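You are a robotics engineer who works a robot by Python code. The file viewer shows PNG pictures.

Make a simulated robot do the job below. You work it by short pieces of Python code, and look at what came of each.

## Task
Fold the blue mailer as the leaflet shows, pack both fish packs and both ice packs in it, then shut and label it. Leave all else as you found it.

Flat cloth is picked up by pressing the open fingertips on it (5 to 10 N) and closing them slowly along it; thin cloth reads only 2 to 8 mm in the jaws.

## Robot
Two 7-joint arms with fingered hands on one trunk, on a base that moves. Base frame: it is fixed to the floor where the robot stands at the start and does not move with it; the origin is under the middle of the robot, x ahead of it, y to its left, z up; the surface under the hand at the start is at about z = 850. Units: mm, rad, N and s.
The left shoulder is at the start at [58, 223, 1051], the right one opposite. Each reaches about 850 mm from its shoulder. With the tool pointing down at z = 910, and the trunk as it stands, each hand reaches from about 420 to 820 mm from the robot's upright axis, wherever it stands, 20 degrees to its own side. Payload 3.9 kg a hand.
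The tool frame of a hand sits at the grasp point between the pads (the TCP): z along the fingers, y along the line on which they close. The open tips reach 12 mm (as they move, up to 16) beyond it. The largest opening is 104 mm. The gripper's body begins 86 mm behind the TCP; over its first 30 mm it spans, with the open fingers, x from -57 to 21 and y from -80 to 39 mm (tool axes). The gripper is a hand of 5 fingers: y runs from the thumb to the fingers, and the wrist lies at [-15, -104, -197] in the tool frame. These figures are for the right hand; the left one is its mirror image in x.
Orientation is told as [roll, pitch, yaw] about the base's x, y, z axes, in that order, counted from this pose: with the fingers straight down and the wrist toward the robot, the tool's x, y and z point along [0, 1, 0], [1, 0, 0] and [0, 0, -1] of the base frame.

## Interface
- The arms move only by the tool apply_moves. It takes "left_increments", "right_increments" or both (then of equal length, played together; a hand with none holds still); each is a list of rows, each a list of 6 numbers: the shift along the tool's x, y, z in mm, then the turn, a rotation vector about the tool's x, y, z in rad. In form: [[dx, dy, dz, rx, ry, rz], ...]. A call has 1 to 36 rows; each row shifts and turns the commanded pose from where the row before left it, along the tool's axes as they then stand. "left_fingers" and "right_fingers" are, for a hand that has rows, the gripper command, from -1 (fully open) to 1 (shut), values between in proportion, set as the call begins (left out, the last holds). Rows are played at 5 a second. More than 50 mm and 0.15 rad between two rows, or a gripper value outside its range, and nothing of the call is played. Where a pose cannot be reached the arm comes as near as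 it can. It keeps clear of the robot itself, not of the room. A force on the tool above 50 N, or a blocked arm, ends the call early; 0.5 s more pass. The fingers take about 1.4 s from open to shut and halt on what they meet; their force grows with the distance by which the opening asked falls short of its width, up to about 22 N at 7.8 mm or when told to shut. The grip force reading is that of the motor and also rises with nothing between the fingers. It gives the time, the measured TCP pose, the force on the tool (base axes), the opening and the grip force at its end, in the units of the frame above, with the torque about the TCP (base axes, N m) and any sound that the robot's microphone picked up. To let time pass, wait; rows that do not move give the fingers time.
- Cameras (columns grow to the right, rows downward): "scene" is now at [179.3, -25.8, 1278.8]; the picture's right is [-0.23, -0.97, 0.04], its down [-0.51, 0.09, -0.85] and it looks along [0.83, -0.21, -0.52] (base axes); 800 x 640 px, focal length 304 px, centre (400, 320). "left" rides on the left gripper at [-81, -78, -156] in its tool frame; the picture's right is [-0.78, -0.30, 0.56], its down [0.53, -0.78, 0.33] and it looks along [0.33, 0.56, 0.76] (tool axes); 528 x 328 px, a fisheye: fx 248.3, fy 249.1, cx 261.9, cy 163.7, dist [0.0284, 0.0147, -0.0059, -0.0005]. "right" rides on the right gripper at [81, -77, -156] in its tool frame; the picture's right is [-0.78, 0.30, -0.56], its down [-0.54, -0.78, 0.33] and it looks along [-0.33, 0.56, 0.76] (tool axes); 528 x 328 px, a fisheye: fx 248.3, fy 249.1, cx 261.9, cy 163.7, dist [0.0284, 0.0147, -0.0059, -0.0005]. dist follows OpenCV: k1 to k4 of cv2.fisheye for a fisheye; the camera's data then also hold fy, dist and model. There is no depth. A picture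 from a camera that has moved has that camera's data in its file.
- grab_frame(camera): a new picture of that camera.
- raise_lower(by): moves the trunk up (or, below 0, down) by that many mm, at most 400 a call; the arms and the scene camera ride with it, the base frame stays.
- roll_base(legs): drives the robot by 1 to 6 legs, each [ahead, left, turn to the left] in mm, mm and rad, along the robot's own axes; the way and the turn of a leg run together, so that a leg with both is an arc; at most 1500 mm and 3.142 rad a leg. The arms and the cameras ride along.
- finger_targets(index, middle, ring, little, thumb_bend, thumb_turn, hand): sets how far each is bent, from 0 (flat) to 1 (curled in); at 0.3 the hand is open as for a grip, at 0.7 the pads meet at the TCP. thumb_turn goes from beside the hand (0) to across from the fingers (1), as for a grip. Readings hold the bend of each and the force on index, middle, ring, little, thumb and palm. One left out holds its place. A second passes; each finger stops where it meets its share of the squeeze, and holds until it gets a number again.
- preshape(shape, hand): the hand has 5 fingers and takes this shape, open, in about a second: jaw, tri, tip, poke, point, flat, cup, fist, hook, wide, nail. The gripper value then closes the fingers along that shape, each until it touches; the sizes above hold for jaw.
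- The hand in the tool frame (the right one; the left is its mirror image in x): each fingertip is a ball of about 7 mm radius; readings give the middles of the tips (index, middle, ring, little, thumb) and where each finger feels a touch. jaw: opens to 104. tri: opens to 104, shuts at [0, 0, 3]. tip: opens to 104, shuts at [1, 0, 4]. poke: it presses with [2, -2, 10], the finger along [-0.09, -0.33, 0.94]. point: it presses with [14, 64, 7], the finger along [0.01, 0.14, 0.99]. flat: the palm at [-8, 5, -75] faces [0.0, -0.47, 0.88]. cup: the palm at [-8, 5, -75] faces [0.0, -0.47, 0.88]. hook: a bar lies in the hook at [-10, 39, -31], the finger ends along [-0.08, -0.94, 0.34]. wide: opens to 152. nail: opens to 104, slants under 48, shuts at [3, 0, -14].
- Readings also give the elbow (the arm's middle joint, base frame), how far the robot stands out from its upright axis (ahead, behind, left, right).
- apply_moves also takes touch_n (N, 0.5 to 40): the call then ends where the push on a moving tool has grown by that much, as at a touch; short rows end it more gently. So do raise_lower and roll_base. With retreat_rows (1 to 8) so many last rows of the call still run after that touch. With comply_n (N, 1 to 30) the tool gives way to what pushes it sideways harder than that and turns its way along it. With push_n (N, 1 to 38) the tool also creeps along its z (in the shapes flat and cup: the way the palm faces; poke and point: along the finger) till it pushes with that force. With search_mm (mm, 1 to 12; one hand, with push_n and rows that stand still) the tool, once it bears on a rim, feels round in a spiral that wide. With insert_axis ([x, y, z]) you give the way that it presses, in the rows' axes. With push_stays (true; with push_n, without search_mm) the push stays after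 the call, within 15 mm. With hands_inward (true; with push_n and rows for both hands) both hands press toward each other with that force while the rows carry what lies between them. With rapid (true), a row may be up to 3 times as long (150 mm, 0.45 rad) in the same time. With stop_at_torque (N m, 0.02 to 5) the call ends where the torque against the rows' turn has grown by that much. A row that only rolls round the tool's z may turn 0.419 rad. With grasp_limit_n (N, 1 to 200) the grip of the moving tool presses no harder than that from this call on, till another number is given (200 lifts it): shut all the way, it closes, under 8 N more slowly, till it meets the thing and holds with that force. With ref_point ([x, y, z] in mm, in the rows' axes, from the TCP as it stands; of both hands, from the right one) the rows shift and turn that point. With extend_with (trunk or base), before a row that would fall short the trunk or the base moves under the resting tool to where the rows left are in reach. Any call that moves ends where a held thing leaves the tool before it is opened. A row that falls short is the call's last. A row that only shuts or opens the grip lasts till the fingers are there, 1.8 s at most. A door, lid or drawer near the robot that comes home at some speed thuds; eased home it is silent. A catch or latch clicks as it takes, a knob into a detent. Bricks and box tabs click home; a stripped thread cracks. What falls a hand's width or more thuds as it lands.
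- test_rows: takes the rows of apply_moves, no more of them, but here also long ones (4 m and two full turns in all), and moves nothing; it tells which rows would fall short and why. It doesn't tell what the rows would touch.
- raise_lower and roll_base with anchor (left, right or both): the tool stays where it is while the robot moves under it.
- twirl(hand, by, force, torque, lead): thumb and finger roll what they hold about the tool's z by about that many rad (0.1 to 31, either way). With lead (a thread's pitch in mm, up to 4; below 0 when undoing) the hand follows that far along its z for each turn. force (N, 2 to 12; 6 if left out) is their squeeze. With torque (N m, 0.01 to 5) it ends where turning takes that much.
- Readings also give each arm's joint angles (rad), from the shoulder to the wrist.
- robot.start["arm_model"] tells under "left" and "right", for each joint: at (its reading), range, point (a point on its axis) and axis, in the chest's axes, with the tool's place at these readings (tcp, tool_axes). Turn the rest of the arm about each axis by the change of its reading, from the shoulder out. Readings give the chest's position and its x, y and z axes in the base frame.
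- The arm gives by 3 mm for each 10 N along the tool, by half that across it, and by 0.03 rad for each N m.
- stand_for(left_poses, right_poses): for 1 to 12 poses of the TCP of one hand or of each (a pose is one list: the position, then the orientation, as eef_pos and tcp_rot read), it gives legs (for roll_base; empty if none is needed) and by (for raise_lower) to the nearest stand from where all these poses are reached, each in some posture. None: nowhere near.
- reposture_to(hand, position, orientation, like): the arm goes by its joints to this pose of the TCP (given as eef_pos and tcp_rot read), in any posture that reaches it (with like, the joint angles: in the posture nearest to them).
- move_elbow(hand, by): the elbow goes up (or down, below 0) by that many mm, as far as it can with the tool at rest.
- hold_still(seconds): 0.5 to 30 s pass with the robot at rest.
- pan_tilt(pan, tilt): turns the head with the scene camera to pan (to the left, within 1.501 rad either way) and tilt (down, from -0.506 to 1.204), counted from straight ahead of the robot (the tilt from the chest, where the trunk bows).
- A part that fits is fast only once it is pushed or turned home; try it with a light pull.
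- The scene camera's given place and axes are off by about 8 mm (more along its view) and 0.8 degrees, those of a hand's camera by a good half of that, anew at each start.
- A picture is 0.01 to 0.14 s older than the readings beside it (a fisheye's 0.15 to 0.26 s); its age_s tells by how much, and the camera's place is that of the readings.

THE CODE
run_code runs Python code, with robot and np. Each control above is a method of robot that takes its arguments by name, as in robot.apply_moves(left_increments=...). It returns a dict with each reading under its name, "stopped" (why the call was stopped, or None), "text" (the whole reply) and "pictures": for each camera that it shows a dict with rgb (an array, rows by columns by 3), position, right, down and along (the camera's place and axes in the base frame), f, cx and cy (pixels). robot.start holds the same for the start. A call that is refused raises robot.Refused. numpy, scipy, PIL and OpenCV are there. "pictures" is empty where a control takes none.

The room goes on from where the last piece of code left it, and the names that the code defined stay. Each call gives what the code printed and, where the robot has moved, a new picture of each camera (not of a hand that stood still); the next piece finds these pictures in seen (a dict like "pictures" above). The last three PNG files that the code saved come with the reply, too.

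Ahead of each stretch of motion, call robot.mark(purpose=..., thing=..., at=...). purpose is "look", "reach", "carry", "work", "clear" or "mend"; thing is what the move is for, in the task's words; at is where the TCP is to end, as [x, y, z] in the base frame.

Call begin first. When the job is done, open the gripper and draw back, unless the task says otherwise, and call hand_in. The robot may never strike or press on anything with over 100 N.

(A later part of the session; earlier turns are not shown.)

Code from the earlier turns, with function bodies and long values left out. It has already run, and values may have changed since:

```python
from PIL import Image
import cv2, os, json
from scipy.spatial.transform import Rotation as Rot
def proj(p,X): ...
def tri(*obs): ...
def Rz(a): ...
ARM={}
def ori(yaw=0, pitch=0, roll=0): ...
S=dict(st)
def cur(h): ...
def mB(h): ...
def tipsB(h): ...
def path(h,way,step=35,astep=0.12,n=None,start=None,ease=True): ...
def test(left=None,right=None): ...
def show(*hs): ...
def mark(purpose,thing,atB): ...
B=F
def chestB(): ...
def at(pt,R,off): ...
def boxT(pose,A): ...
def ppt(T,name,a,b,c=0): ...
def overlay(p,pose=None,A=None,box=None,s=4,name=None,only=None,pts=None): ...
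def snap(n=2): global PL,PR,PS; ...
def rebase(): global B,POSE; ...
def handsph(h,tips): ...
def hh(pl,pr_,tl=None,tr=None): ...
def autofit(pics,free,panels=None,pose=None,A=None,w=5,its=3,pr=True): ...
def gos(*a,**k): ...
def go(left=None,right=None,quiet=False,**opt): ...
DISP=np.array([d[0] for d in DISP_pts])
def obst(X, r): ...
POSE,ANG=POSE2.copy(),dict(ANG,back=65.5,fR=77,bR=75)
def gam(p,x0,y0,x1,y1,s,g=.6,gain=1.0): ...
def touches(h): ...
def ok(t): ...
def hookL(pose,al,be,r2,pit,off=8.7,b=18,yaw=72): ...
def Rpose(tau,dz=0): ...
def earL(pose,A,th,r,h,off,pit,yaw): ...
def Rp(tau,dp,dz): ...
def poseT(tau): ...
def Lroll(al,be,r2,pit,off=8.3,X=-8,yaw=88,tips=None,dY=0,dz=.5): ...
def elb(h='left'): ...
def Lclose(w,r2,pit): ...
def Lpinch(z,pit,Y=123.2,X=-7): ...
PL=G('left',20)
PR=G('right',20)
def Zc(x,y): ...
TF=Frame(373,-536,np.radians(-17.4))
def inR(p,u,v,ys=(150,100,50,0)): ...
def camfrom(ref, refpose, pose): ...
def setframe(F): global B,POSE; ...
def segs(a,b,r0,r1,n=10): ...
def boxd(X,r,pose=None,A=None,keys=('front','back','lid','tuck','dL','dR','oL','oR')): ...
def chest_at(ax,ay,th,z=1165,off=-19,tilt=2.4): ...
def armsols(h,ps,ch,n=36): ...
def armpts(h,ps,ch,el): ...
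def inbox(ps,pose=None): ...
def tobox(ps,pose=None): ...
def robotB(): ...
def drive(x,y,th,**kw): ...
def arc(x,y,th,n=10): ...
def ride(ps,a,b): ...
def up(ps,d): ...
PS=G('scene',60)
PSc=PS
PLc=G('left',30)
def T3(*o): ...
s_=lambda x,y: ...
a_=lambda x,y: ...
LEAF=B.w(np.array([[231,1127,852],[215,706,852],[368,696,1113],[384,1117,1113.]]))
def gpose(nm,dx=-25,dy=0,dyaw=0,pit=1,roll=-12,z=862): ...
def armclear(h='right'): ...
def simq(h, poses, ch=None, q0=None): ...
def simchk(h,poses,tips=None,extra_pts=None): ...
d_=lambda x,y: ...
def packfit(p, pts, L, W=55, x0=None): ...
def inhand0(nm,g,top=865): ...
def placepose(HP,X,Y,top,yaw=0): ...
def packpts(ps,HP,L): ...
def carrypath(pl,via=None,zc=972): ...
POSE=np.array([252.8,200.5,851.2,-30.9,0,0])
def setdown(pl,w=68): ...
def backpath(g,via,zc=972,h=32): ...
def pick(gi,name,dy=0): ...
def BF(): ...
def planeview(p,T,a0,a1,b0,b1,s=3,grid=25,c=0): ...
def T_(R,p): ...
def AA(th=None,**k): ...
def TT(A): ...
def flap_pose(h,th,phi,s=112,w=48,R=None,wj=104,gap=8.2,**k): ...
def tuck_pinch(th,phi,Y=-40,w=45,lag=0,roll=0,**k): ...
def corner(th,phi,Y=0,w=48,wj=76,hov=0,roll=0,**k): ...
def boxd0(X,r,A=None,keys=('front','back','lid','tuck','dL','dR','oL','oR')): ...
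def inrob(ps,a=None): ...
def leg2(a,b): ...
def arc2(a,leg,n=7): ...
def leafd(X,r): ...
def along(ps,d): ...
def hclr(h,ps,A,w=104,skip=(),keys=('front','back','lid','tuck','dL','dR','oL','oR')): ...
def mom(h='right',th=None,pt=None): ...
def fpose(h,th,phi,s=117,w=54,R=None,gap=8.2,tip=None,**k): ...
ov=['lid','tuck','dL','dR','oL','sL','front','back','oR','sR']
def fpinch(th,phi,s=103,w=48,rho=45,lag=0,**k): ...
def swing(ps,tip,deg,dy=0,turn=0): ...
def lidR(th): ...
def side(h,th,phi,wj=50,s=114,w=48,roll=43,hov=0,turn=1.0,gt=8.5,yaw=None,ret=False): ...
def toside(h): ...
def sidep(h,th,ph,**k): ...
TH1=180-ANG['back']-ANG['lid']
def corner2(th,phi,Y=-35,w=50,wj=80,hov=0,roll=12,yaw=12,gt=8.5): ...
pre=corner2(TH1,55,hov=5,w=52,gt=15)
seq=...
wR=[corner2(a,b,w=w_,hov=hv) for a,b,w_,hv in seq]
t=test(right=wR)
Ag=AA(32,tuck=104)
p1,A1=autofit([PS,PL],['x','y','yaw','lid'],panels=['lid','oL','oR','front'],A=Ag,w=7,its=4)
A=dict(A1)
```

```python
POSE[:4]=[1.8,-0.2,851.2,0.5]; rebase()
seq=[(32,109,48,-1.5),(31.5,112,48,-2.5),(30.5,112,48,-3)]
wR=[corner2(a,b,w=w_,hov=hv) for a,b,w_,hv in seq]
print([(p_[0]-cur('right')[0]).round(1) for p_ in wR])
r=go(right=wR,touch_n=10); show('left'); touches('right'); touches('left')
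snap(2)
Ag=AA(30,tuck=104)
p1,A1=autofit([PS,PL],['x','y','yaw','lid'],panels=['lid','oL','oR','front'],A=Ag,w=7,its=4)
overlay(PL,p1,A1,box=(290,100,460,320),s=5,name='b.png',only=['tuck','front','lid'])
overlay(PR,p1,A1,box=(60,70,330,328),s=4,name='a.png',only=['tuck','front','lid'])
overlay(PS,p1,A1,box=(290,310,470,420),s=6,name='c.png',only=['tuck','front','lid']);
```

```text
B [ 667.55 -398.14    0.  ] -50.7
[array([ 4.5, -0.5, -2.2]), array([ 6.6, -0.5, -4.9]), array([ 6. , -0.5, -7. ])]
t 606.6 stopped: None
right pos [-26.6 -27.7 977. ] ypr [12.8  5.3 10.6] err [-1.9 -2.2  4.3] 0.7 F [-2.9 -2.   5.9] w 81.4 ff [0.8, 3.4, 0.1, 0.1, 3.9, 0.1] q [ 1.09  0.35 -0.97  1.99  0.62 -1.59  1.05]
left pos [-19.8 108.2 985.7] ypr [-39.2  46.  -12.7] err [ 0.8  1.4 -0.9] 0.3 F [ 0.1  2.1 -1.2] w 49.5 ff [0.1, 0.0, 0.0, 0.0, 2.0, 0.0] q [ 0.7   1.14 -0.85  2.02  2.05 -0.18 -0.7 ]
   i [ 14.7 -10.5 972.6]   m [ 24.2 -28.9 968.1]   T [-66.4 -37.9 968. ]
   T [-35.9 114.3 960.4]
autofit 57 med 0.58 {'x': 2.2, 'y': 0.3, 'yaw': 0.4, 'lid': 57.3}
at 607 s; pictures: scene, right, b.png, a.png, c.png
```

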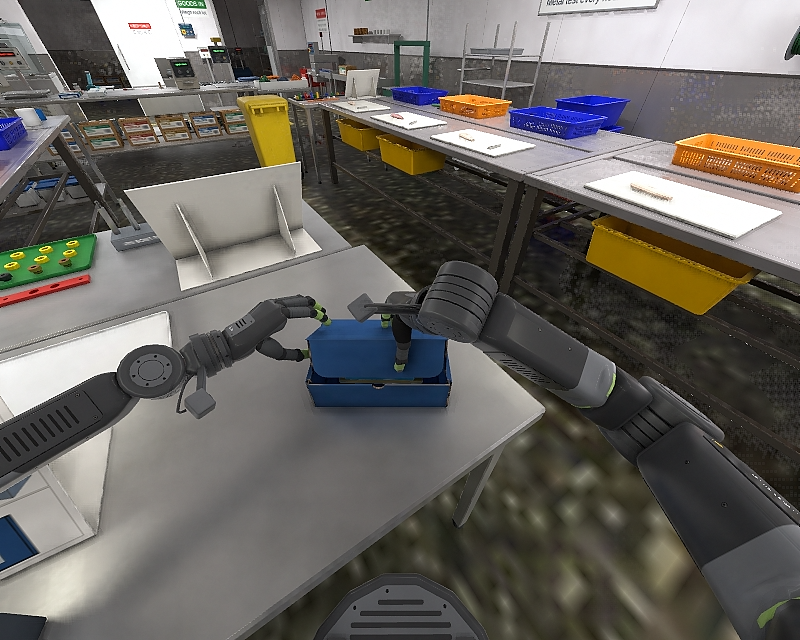

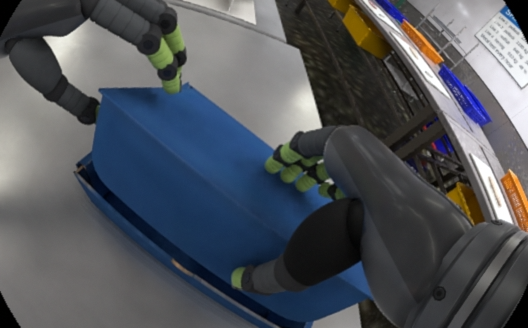

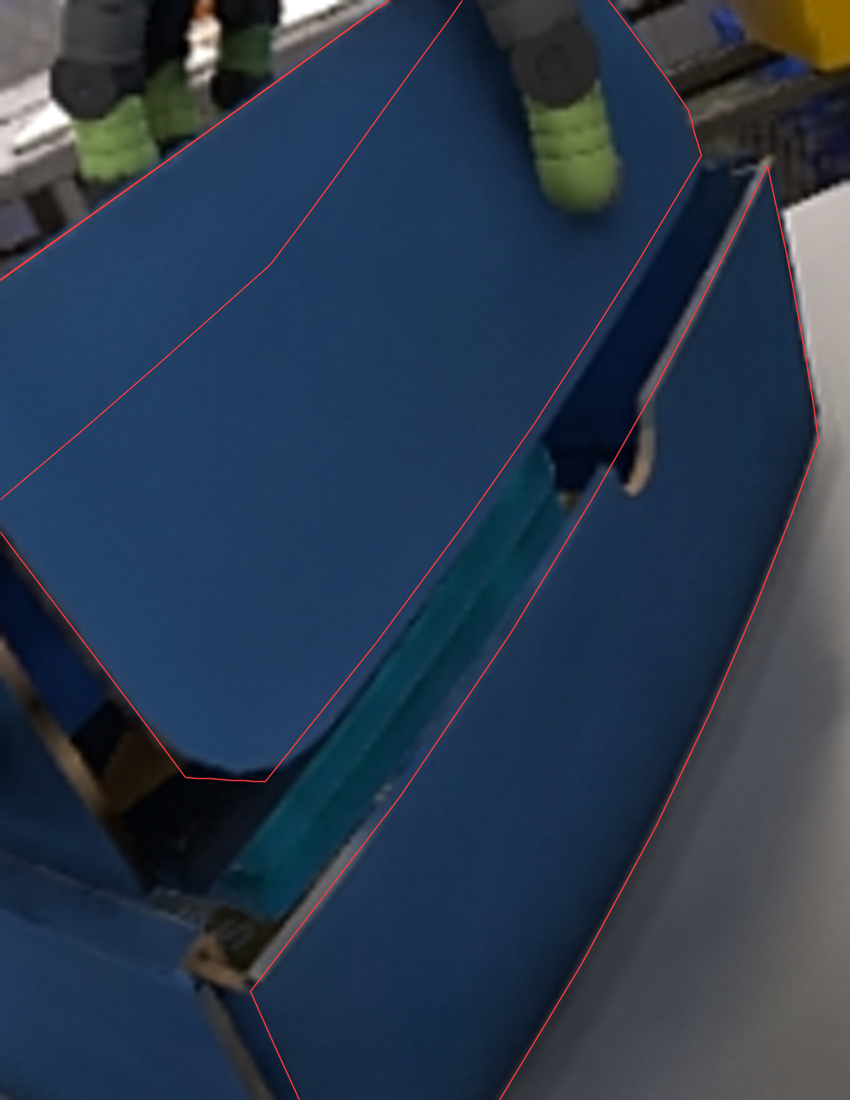

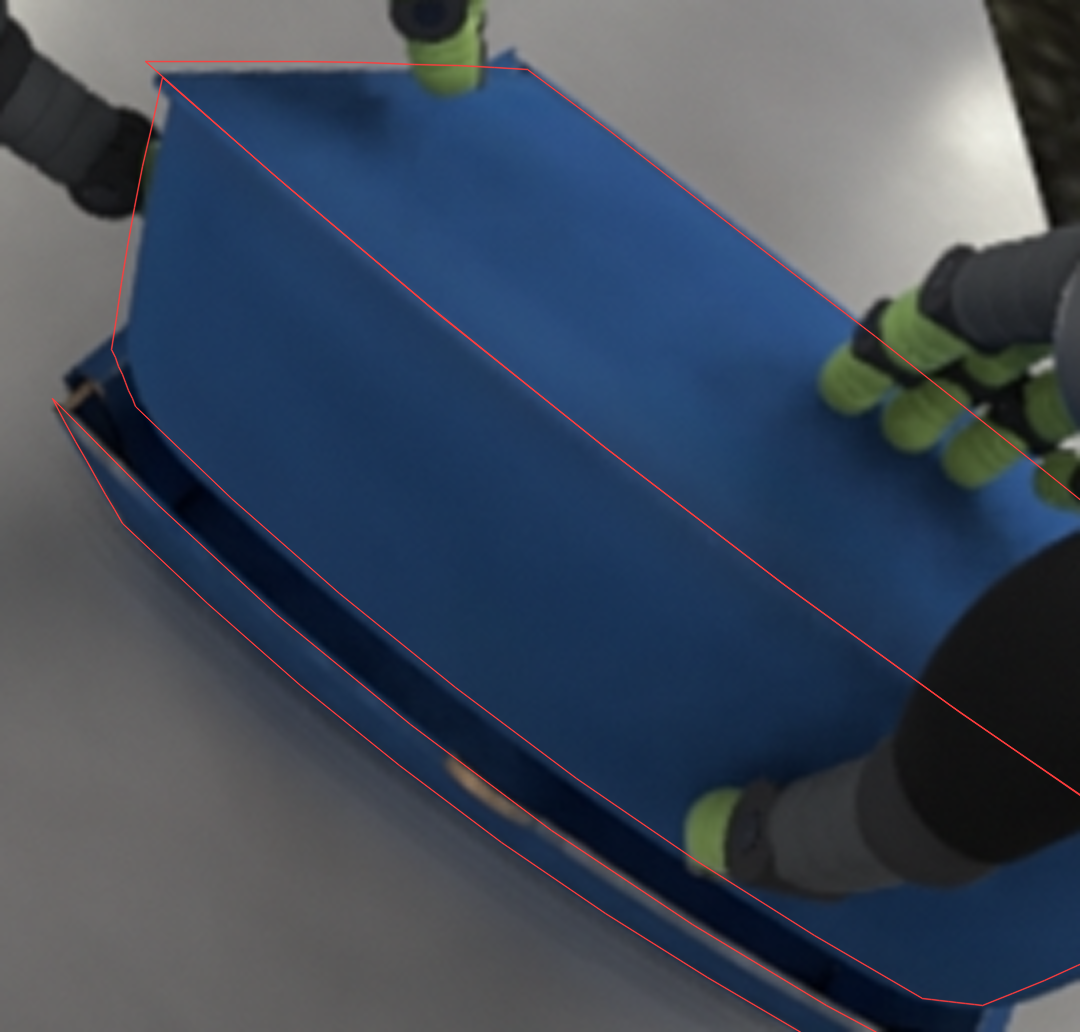

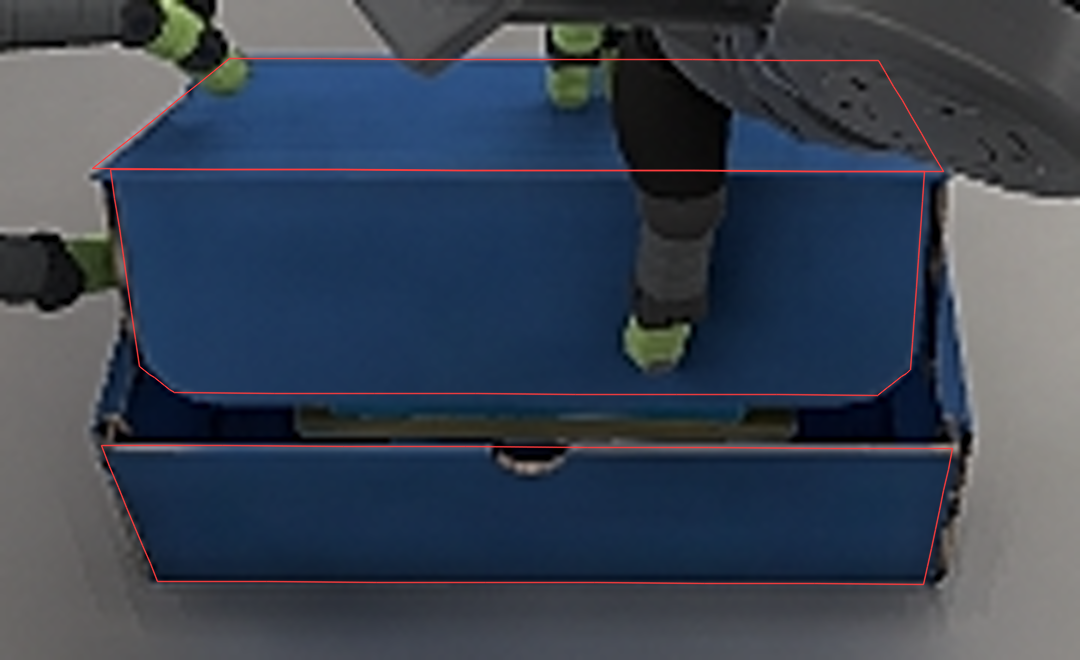

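```python
wR=[corner2(a,b,w=48,hov=-3) for a,b in [(29,114),(27,114.5),(25,114),(23,113),(21.5,111)]]
cl=cur('left'); wL=[(cl[0]+np.array(d),cl[1]) for d in ([0,4,1],[0,12,4],[-2,22,8],[-4,30,12],[-5,34,14])]
t=test(left=wL,right=wR); assert ok(t)
print([hclr('right',p_,AA(25),80,keys=('front',))[0] for p_ in wR])
r=go(left=wL,right=wR,touch_n=7); touches('right')
snap(2)
Ag=AA(22,tuck=102)
p1,A1=autofit([PS,PL],['x','y','yaw','lid'],panels=['lid','oL','oR','front'],A=Ag,w=7,its=4)
overlay(PL,p1,A1,box=(250,80,460,328),s=4,name='b.png',only=['tuck','front','lid'])
overlay(PR,p1,A1,box=(40,50,330,328),s=3,name='a.png',only=['tuck','front','lid'])
overlay(PS,p1,A1,box=(290,310,470,420),s=6,name='c.png',only=['tuck','front','lid']);
```

```text
every row is in reach
left fingertips at the last pose, as now bent (base frame): [[755.0, -313.0, 1021.0], [771.0, -316.0, 1019.0], [788.0, -317.0, 1019.0], [805.0, -311.0, 1026.0], [760.0, -268.0, 974.0]]
right fingertips at the last pose, as now bent (base frame): [[666.0, -414.0, 965.0], [657.0, -428.0, 964.0], [646.0, -441.0, 963.0], [632.0, -451.0, 974.0], [589.0, -362.0, 942.0]]
[23, 18, 13, 8, 4]
t 609.5 stopped: None
left pos [ -24.4  141.5 1001.5] ypr [-38.9  45.9 -13. ] err [1.1 0.7 0.9] 0.2 F [-0.2  0.   0.1] w 49.5 ff [0.0, 0.1, 0.0, 0.0, 0.1, 0.0] q [ 0.56  1.18 -0.64  2.01  2.18 -0.29 -0.81]
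right pos [-31.8 -28.5 958.5] ypr [13.3 14.4  8.5] err [-1.3 -3.   2.2] 0.9 F [-1.6 -2.4  4.6] w 82.3 ff [2.2, 2.2, 0.5, 0.0, 2.9, 0.0] q [ 1.01  0.4  -1.05  2.1   0.4  -1.52  1.09]
   i [  9.8 -11.1 961.7]   m [ 19.6 -29.  958.1]   r [ 15.7 -44.8 960. ]   T [-70.5 -38.3 943.3]
autofit 60 med 0.48 {'x': 3.9, 'y': 0.0, 'yaw': -0.1, 'lid': 67.7}
at 610 s; pictures: scene, right, left, b.png, a.png, c.png
```

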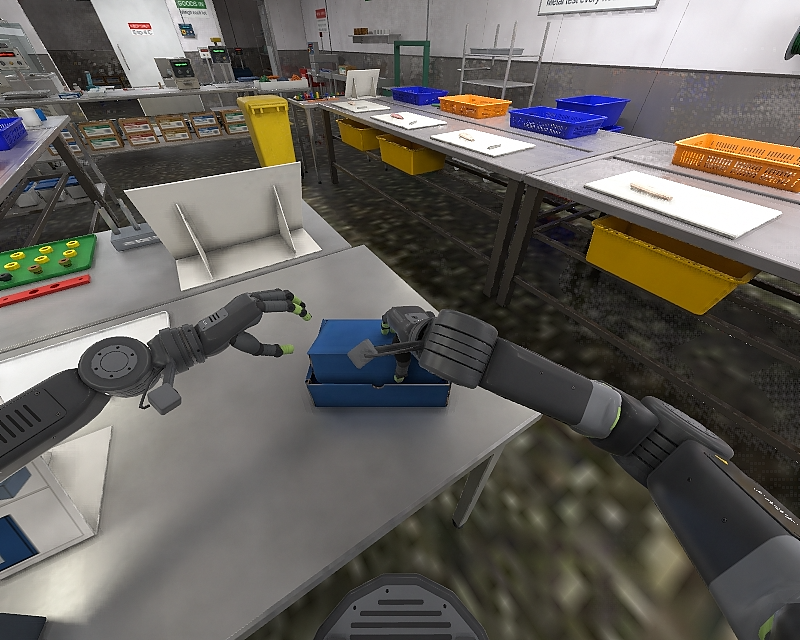

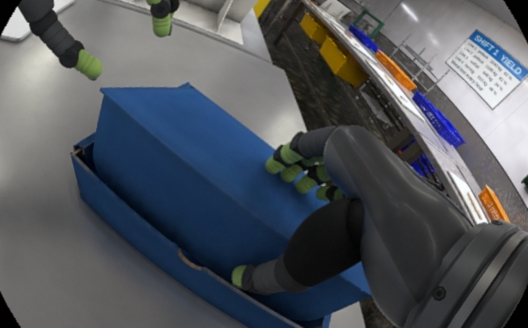

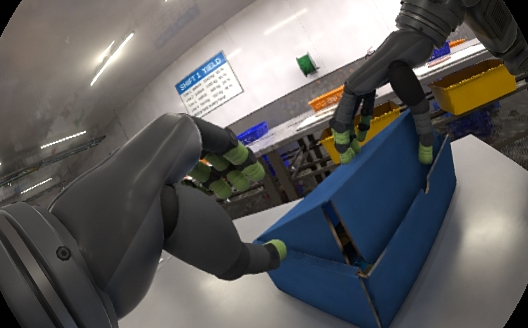

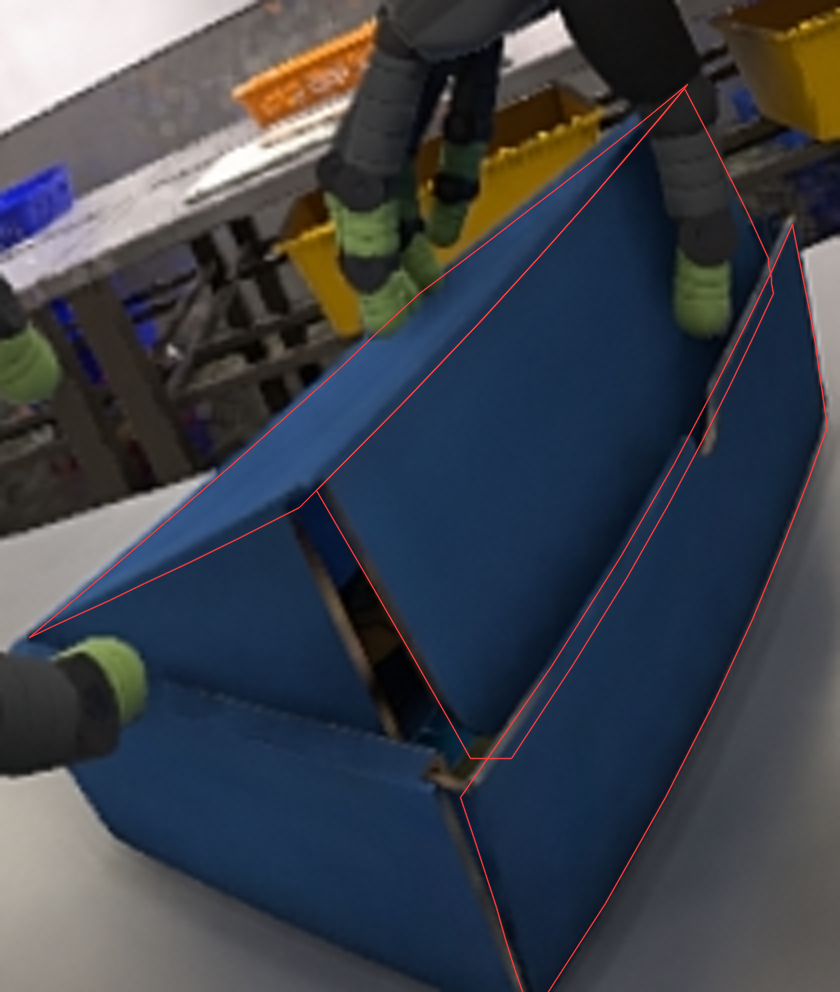

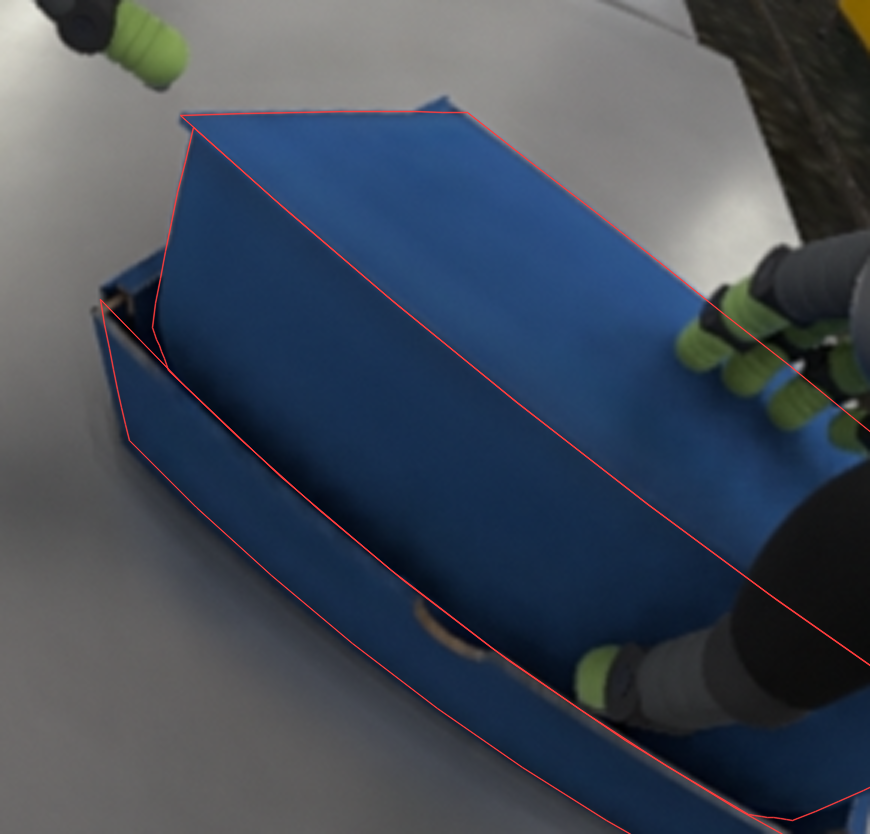

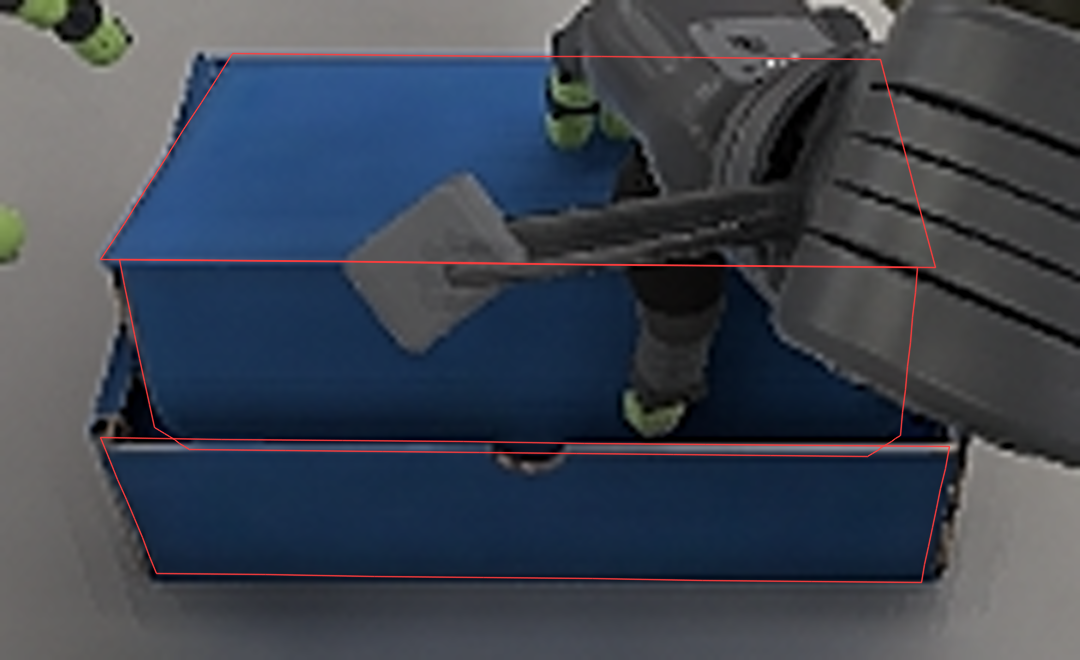

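```python
POSE[:4]=[3.0,0,851.2,0.0]; rebase()
c=cur('right'); TM=np.array(S['right_fingertips'][1],float); TTh=np.array(S['right_fingertips'][4],float)
HG=np.array([78.6,0,933.]); f0=c[0]+c[1]@TM; print('finger',f0.round(1),'thumb',(c[0]+c[1]@TTh).round(1))
def press(deg,dp,dx=0):
    Q=Rot.from_euler('y',-np.radians(deg)).as_matrix(); q=HG+Q@(f0-HG)+[dx,0,0]; return at(q,Rot.from_euler('y',np.radians(dp)).as_matrix()@c[1],TM)
seq=[(1.5,4,-1),(4.5,9,-2),(8,13,-2),(12,17,-2),(16,20,-2),(19,22,-2),(21.5,24,-2),(23,25,-2)]
wR=[press(*s_) for s_ in seq]
for ps,s_ in zip(wR,seq): print((np.array(S['right_fingertips'])[[0,1,2,4]]@ps[1].T+ps[0])[:,[0,2]].round(1).tolist(),hclr('right',ps,AA(21.5-s_[0],tuck=98),80,keys=('front','tuck')))
t=test(right=wR)
```

```text
B [ 669.45 -400.46    0.  ] -50.7
finger [ 16.9 -24.1 962.5] thumb [-78.5 -34.2 942.2]
[[9.9, 963.9], [15.1, 960.9], [15.1, 961.4], [-81.4, 947.3]] (-5, np.str_('thumb3'))
[[7.8, 961.0], [12.8, 957.6], [12.8, 958.1], [-84.6, 952.5]] (0, np.str_('thumb3'))
[[6.7, 957.4], [11.4, 953.6], [11.5, 954.1], [-86.1, 955.3]] (2, np.str_('thumb3'))
[[5.7, 953.1], [10.1, 949.0], [10.2, 949.5], [-87.1, 957.5]] (2, np.str_('thumb3'))
[[4.9, 948.7], [9.1, 944.4], [9.3, 944.8], [-87.4, 957.9]] (5, np.str_('thumb3'))
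[[4.6, 945.3], [8.6, 940.8], [8.8, 941.3], [-87.4, 957.7]] (11, np.str_('thumb3'))
[[4.5, 942.4], [8.4, 937.8], [8.5, 938.3], [-87.0, 958.1]] (16, np.str_('thumb3'))
[[4.5, 940.7], [8.2, 936.1], [8.4, 936.5], [-86.8, 958.0]] (16, np.str_('thumb3'))
every row is in reach
right fingertips at the last pose, as now bent (base frame): [[663.0, -409.0, 941.0], [653.0, -422.0, 937.0], [640.0, -434.0, 937.0], [627.0, -445.0, 946.0], [584.0, -356.0, 958.0]]
at 610 s; pictures: scene
```

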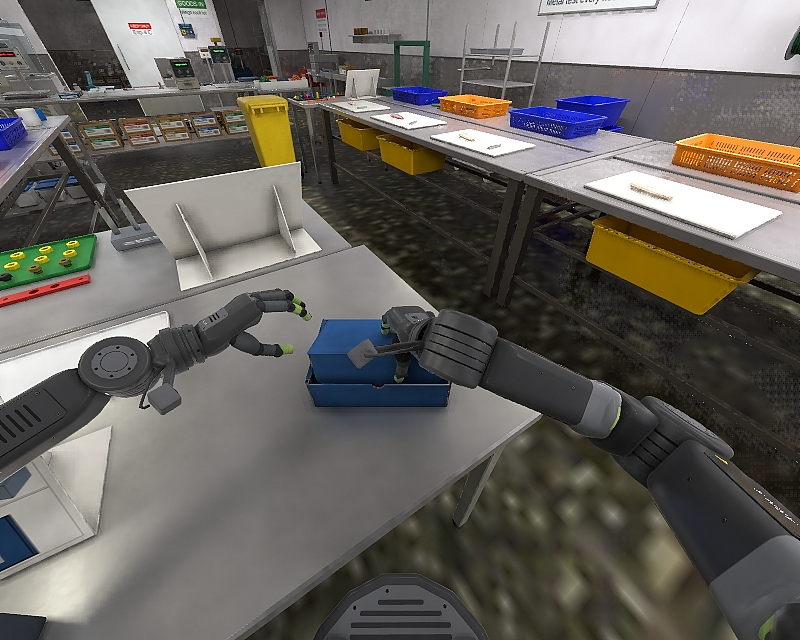

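```python
assert ok(t)
mark('work','lid of the mailer',wR[-1][0])
r=go(right=wR,touch_n=14); touches('right'); print(tipsB('right').round(1))
snap(2)
Ag=AA(0,tuck=88)
p1,A1=autofit([PS,PL],['x','y','yaw'],panels=['oL','oR','front'],A=Ag,w=7,its=4)
Image.fromarray(cv2.resize(gam(PL['rgb'][120:328,230:480]) if False else PL['rgb'][120:328,230:480],None,fx=4,fy=4,interpolation=cv2.INTER_CUBIC)).save('b.png')
Image.fromarray(cv2.resize(PS['rgb'][300:420,290:470],None,fx=6,fy=6,interpolation=cv2.INTER_CUBIC)).save('c.png')
```

```text
t 611.5 stopped: stopped in row 8 (right hand): the held thing left the tool; the commanded pose is now the measured one
right pos [-39.5 -28.9 957.4] ypr [12.4 -5.8 13.1] err [ 1.1 -0.9  0.2] 0.0 F [ 0.6 -0.   0.3] w 82.0 ff [0.1, 0.0, 0.0, 0.1, 0.0, 0.1] q [ 1.09  0.33 -0.94  1.89  0.78 -1.65  1.05]
   i [  0.6 -12.  945.7]   m [  8.4 -30.  938.9]   r [  5.3 -45.8 942.1]   T [-81.2 -38.4 957. ]
[[  2.9 -12.1 950.2]
 [  7.6 -29.4 945.9]
 [ 11.9 -45.7 946. ]
 [ 17.3 -62.6 956. ]
 [-86.6 -38.  959.9]]
autofit 48 med 0.41 {'x': -0.6, 'y': -0.5, 'yaw': 0.6}
at 611 s; pictures: scene, right, b.png, c.png
```

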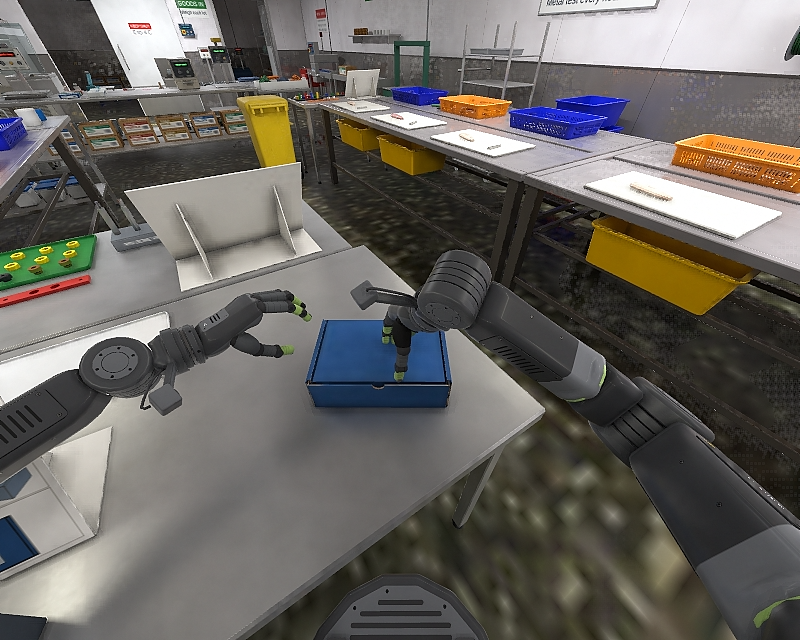

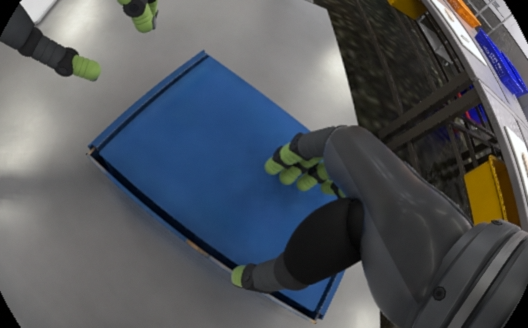

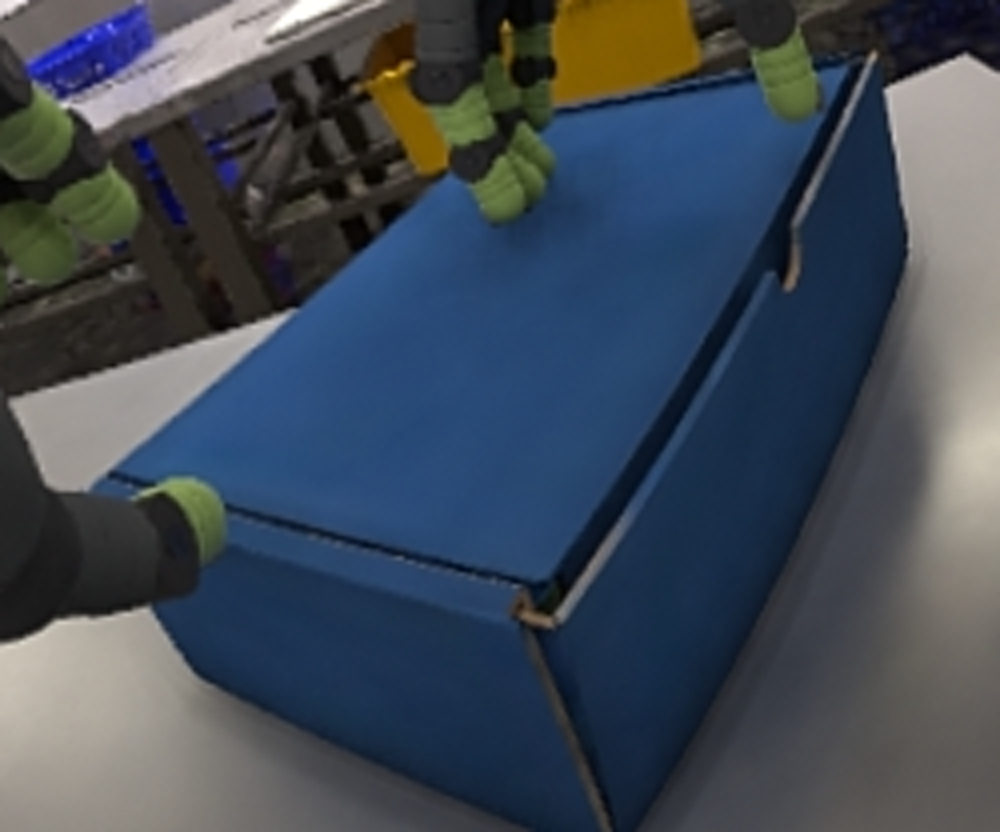

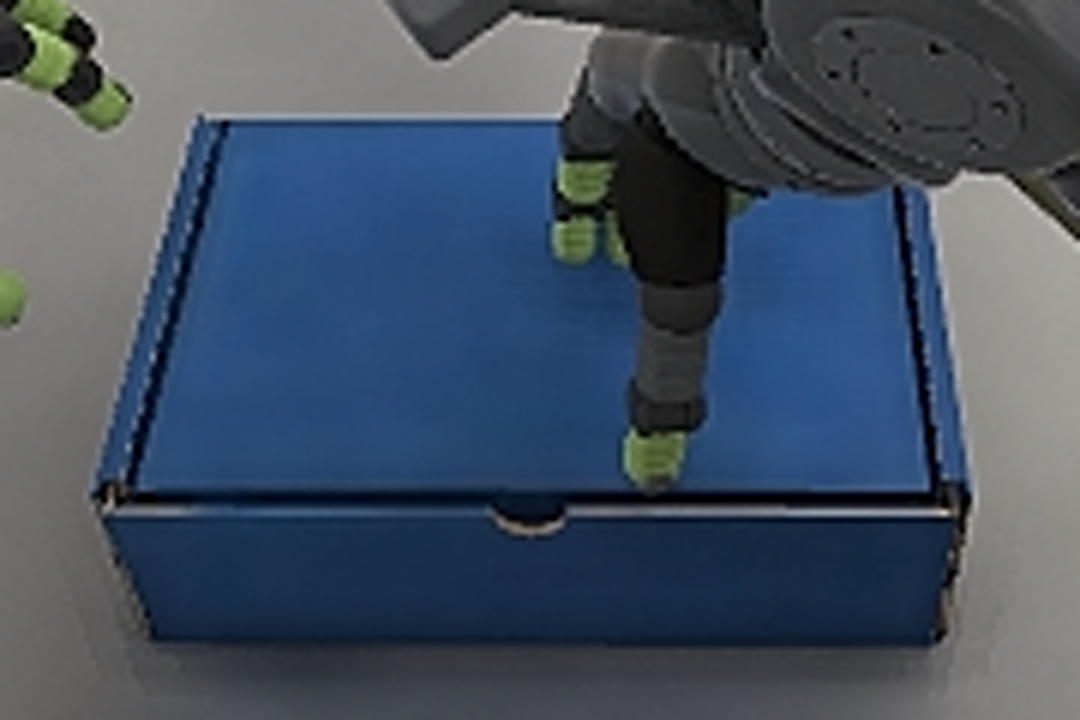

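```python
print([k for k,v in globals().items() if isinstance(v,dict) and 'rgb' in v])
print(LEAF, DISP)
def quadview(p,Q,W,H):
    u,v=np.meshgrid((np.arange(W)+.5)/W,(np.arange(H)+.5)/H); Q=np.array(Q)
    X=(1-v)[...,None]*((1-u)[...,None]*Q[0]+u[...,None]*Q[1])+v[...,None]*((1-u)[...,None]*Q[3]+u[...,None]*Q[2]); uv=proj(p,X).astype(np.float32)
    return cv2.remap(np.ascontiguousarray(p['rgb']),uv[...,0]-.5,uv[...,1]-.5,cv2.INTER_CUBIC)
print(proj(PSc,np.array(LEAF)))
Image.fromarray(cv2.resize(PSc['rgb'][235:455,50:400],None,fx=4,fy=4,interpolation=cv2.INTER_CUBIC)).save('a.png')
Image.fromarray(cv2.resize(PSc['rgb'][425:590,235:380],None,fx=7,fy=7,interpolation=cv2.INTER_CUBIC)).save('b.png')
Image.fromarray(PLc['rgb']).resize((1056,656),Image.BICUBIC).save('c.png')
```

```text
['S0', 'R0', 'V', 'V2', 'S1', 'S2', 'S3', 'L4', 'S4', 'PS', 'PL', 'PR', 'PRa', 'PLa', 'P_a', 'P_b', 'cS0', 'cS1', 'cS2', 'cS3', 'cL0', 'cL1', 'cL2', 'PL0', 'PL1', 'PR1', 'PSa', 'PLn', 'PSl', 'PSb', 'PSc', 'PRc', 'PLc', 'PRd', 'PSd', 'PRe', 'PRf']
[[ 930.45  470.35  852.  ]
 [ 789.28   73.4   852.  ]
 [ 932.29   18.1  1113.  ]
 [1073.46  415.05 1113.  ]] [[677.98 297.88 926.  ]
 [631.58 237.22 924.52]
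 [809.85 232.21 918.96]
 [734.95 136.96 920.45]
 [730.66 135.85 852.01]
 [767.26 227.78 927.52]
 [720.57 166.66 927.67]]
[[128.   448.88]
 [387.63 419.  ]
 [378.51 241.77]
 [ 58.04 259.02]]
at 611 s; pictures: a.png, b.png, c.png
```

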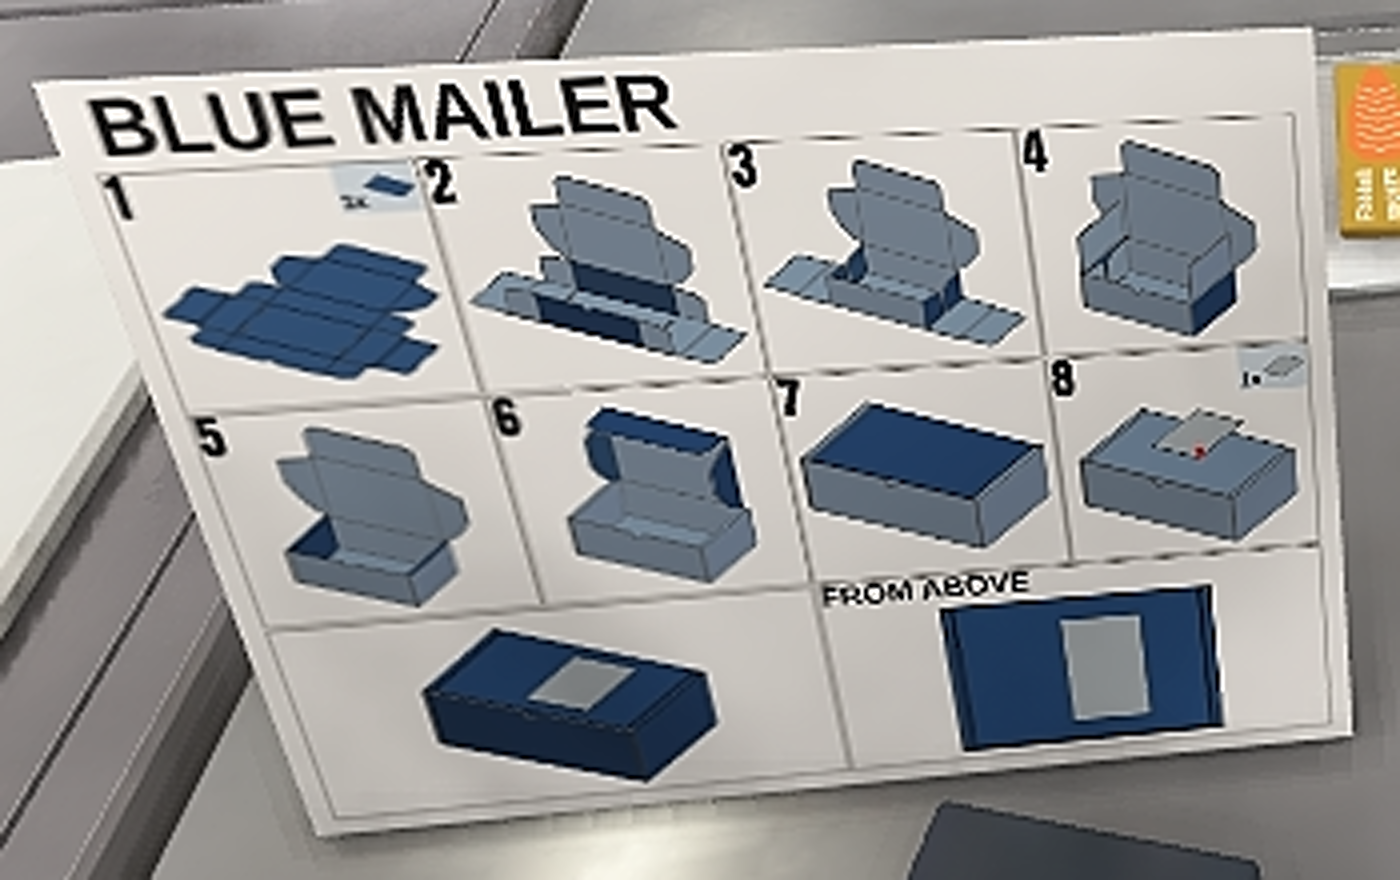

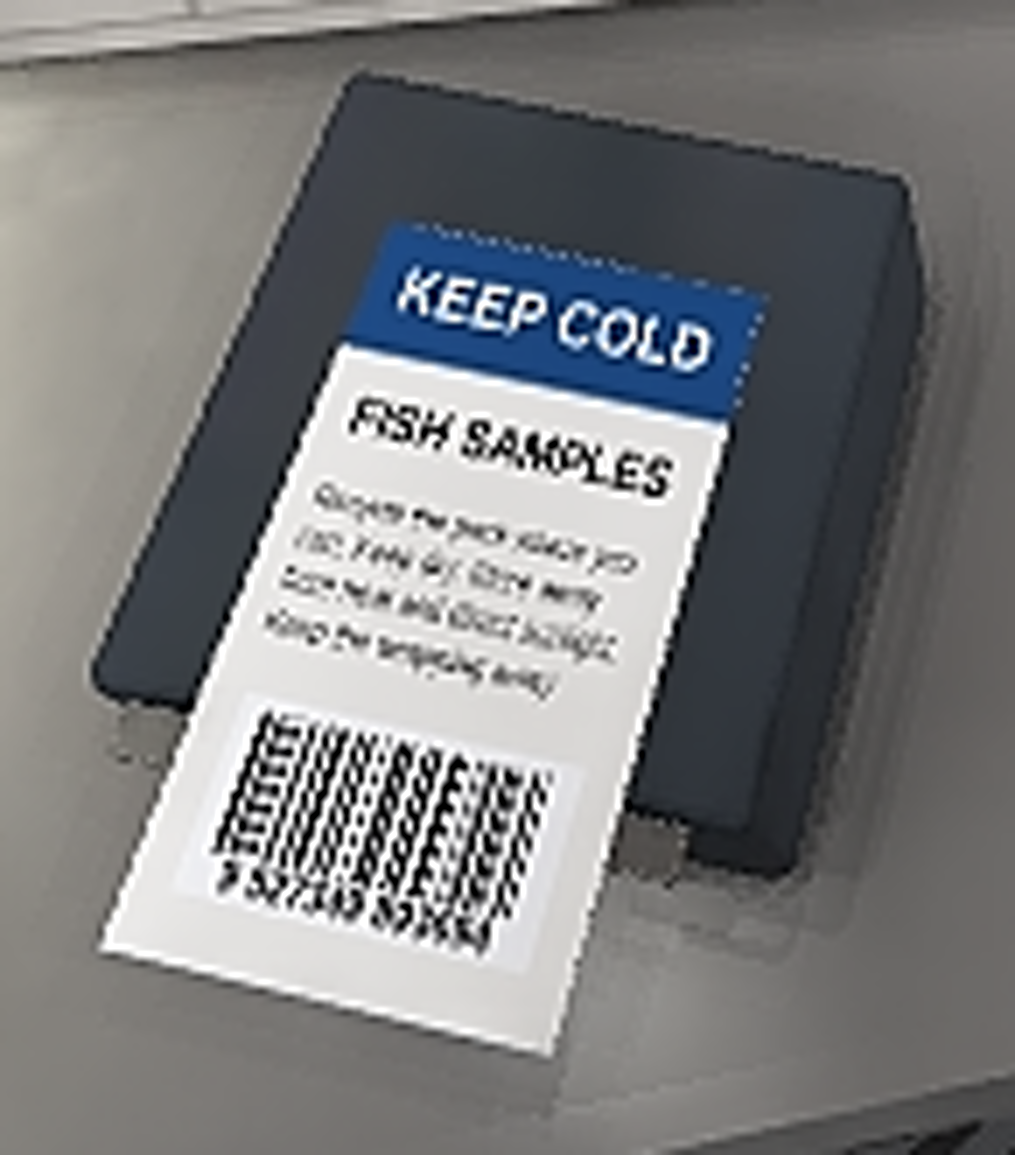

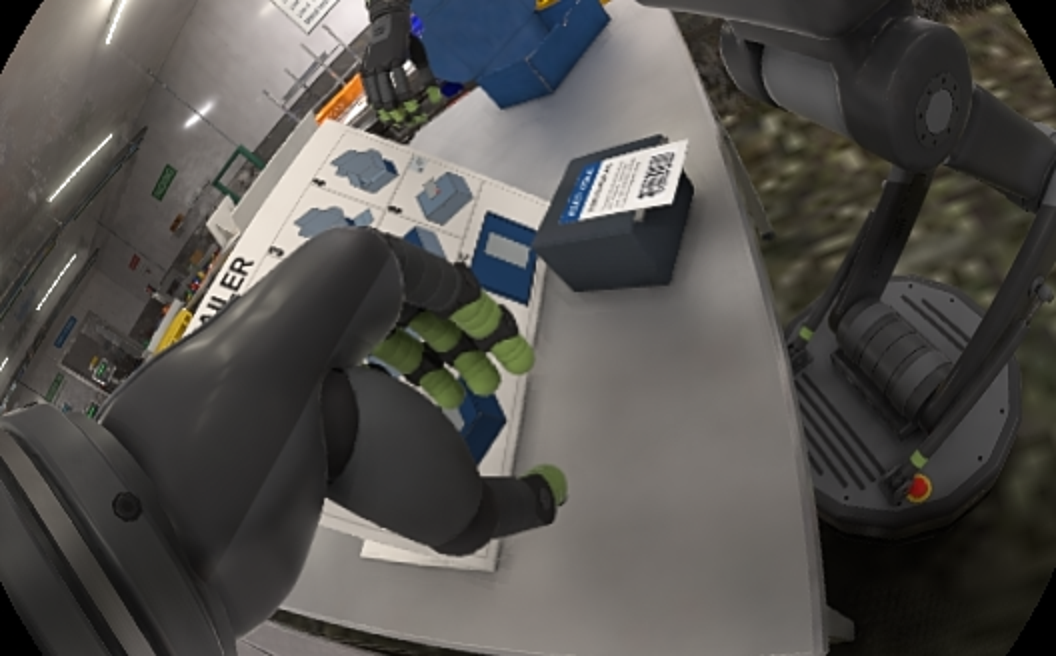

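```python
Hm=cv2.getPerspectiveTransform(np.float32([[940,609],[1212,585],[1224,727],[964,751]]),np.float32([[82,128],[82,-128],[-82,-128],[-82,128]]))
q=cv2.perspectiveTransform(np.float32([[[1060,619],[1141,613],[1152,714],[1075,722]]]),Hm)[0]; print('leaflet label',q.round(1),q.mean(0).round(1))
POSE[:4]=[-0.3,-0.4,851.2,0.4]; ANG.update(lid=89,back=91,tuck=87,dL=88,dR=88); setframe(TF); print('box in TF',POSE.round(1),'robot',robotB().round(1))
cs={'nl':((100,948),(808,472)),'nr':((552,1055),(890,148)),'fl':((390,222),(245,570))}
for k,(a,b) in cs.items():
    print(k,TF.l(tri([(PSc,np.array(a)/7+[235,425]),(PLc,np.array(b)/10+[255,55])])[0]) if False else '')
```

```text
leaflet label [[ 59.4  18.1]
 [ 58.1 -58.6]
 [-58.7 -58.8]
 [-59.8  16.8]] [ -0.2 -20.6]
box in TF [241.9 217.8 851.2 -32.9   0.    0. ] robot [-209.7  457.8  -32. ]
nl 
nr 
fl
at 611 s; pictures: none, as the robot has not moved
```

```python
LC={}
for k,(a,b) in cs.items():
    X,e=tri((PSc,*(np.array(a)/7+[235,425])),(PLc,*(np.array(b)/10+[255,55]))); LC[k]=TF.l(X); print(k,LC[k].round(1),np.round(e,1))
ax=LC['fl']-LC['nl']; print('len',np.linalg.norm(ax),'w',np.linalg.norm(LC['nl']-LC['nr']),'yaw',np.degrees(np.arctan2(ax[1],ax[0])))
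LY=np.degrees(np.arctan2(ax[1],ax[0])); NE=(LC['nl']+LC['nr'])/2
pk=(NE+Rz(np.radians(LY))@[12,-8,0],ori(LY,86,0))
plc=inbox((np.array([-45,-28,968.]),ori(0,72,0)))
prs=[inbox(at([35,-20,941],ori(35,15,20),(0,7,4))),inbox(at([-45,-20,941],ori(15,15,10),(0,7,4)))]
print('pick',pk[0].round(),'wrist',(pk[0]+pk[1]@ARM['left']['wt']).round(),'place wrist',(plc[0]+plc[1]@ARM['left']['wt']).round())
a0=robotB()
for d,l,dth in [(0,0,0),(100,0,0),(150,0,0),(200,0,0),(250,0,0),(200,-80,0),(150,-80,10),(200,-80,15),(200,-120,20),(250,-120,20)]:
    p=a0[:2]+Rz(np.radians(a0[2]))[:2,:2]@[-d,l]; ch=chest_at(p[0],p[1],a0[2]+dth,1163); out=[]
    for h,ps in [('left',pk),('left',plc),('right',prs[0]),('right',prs[1])]:
        so=armsols(h,ps,ch,48)
        if so: b=max(so,key=lambda s:s[0]); out.append((round(float(b[0]),2),b[2].round().astype(int).tolist()))
        else: out.append(None)
    print(d,l,dth,p.round(),out)
```

```text
nl [ 43.  887.8 925.5] [0.6 0.4]
nr [ 17.8 815.8 926.1] [1.1 0.6]
fl [149.3 849.2 926.6] [0.2 0.1]
len 113.07420125549831 w 76.21542991059925 yaw -19.955766869692418
pick [ 39. 840. 926.] wrist [-148.  924.  835.] place wrist [ 12. 351. 930.]
0 0 0 [-210.  458.] [(0.17, [-143, 621, 841]), (0.53, [4, 641, 843]), (0.86, [-163, -32, 1137]), (0.4, [-122, 4, 1242])]
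100 0 0 [-294.  511.] [(0.25, [-394, 798, 959]), (0.73, [76, 647, 936]), (0.79, [-191, 60, 1123]), (0.77, [-207, 44, 1161])]
150 0 0 [-337.  537.] [(0.3, [-417, 839, 946]), (0.7, [62, 646, 979]), (0.61, [-192, 128, 1117]), (0.81, [-238, 82, 1126])]
200 0 0 [-379.  564.] [(0.36, [-432, 878, 929]), (0.64, [23, 646, 998]), None, (0.72, [-258, 128, 1121])]
250 0 0 [-422.  590.] [(0.45, [-441, 915, 911]), (0.55, [-23, 639, 1015]), None, (0.59, [-271, 184, 1134])]
200 -80 0 [-422.  496.] [(0.5, [-425, 821, 902]), (0.85, [-3, 645, 999]), None, (0.5, [-253, 115, 1128])]
150 -80 10 [-379.  470.] [(0.54, [-415, 791, 889]), (0.72, [8, 645, 1000]), (0.75, [-191, 54, 1117]), (0.82, [-206, 35, 1126])]
200 -80 15 [-422.  496.] [(0.69, [-437, 844, 881]), (0.51, [-52, 634, 1016]), (0.61, [-191, 105, 1134]), (0.89, [-226, 62, 1116])]
200 -120 20 [-443.  462.] [(0.8, [-437, 850, 888]), (0.48, [-88, 623, 1016]), (0.71, [-190, 72, 1136]), (0.9, [-213, 43, 1115])]
250 -120 20 [-485.  489.] [(0.89, [-443, 874, 882]), (0.31, [-141, 592, 1029]), None, (0.83, [-240, 88, 1131])]
at 611 s; pictures: none, as the robot has not moved
```

```python
a0=robotB(); p=a0[:2]+Rz(np.radians(a0[2]))[:2,:2]@[-160,-80]; E2=np.array([p[0],p[1],a0[2]+11]); lg=leg2(a0,E2); print(E2,np.round(lg,3))
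RDY=inbox(at([10,-150,1015],ori(30,22,18),(0,0,4)))
c=cur('right'); wR=path('right',[up(c,25),RDY],step=35)
t=test(right=wR)
C_,rc,nm=handsph('left',S['left_fingertips']); el=B.l(np.array(S['left_elbow'])); A_,r_=armpts('left',mB('left'),chestB(),el)
X0=np.vstack([C_@mB('left')[1].T+mB('left')[0],A_]); r0=np.r_[rc,r_]
for b in arc2(a0,lg,7):
    Q=Rz(np.radians(b[2]-a0[2])); X=(X0-[a0[0],a0[1],0])@Q.T+[b[0],b[1],0]
    print(np.round(b),'leaf',int(leafd(X,r0).min()),'disp',int(obst(X,r0)[1].min()),'box',int(boxd(X,r0).min()),'low',int((X[:,2]-r0).min()),'hh',hh(ride(mB('left'),a0,b),RDY)[0],'right',max([round(s[0],2) for s in armsols('right',RDY,chest_at(*b,1163))],default=None))
```

```text
[-387.78  474.93  -21.05] [-167.19  -64.39    0.19]
every row is in reach
right fingertips at the last pose, as now bent (base frame): [[601.0, -514.0, 1034.0], [598.0, -530.0, 1029.0], [594.0, -547.0, 1028.0], [584.0, -563.0, 1036.0], [518.0, -489.0, 998.0]]
[-210.  458.  -32.] leaf 33 disp 57 box 37 low 964 hh 236 right 0.59
[-239.  463.  -30.] leaf 55 disp 57 box 39 low 964 hh 249 right 0.67
[-269.  467.  -28.] leaf 77 disp 57 box 49 low 964 hh 265 right 0.75
[-298.  471.  -27.] leaf 93 disp 57 box 71 low 964 hh 282 right 0.84
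[-328.  473.  -25.] leaf 113 disp 65 box 92 low 964 hh 302 right 0.93
[-358.  474.  -23.] leaf 138 disp 68 box 110 low 964 hh 318 right 1.02
[-388.  475.  -21.] leaf 166 disp 72 box 134 low 964 hh 323 right 1.12
at 611 s; pictures: scene
```

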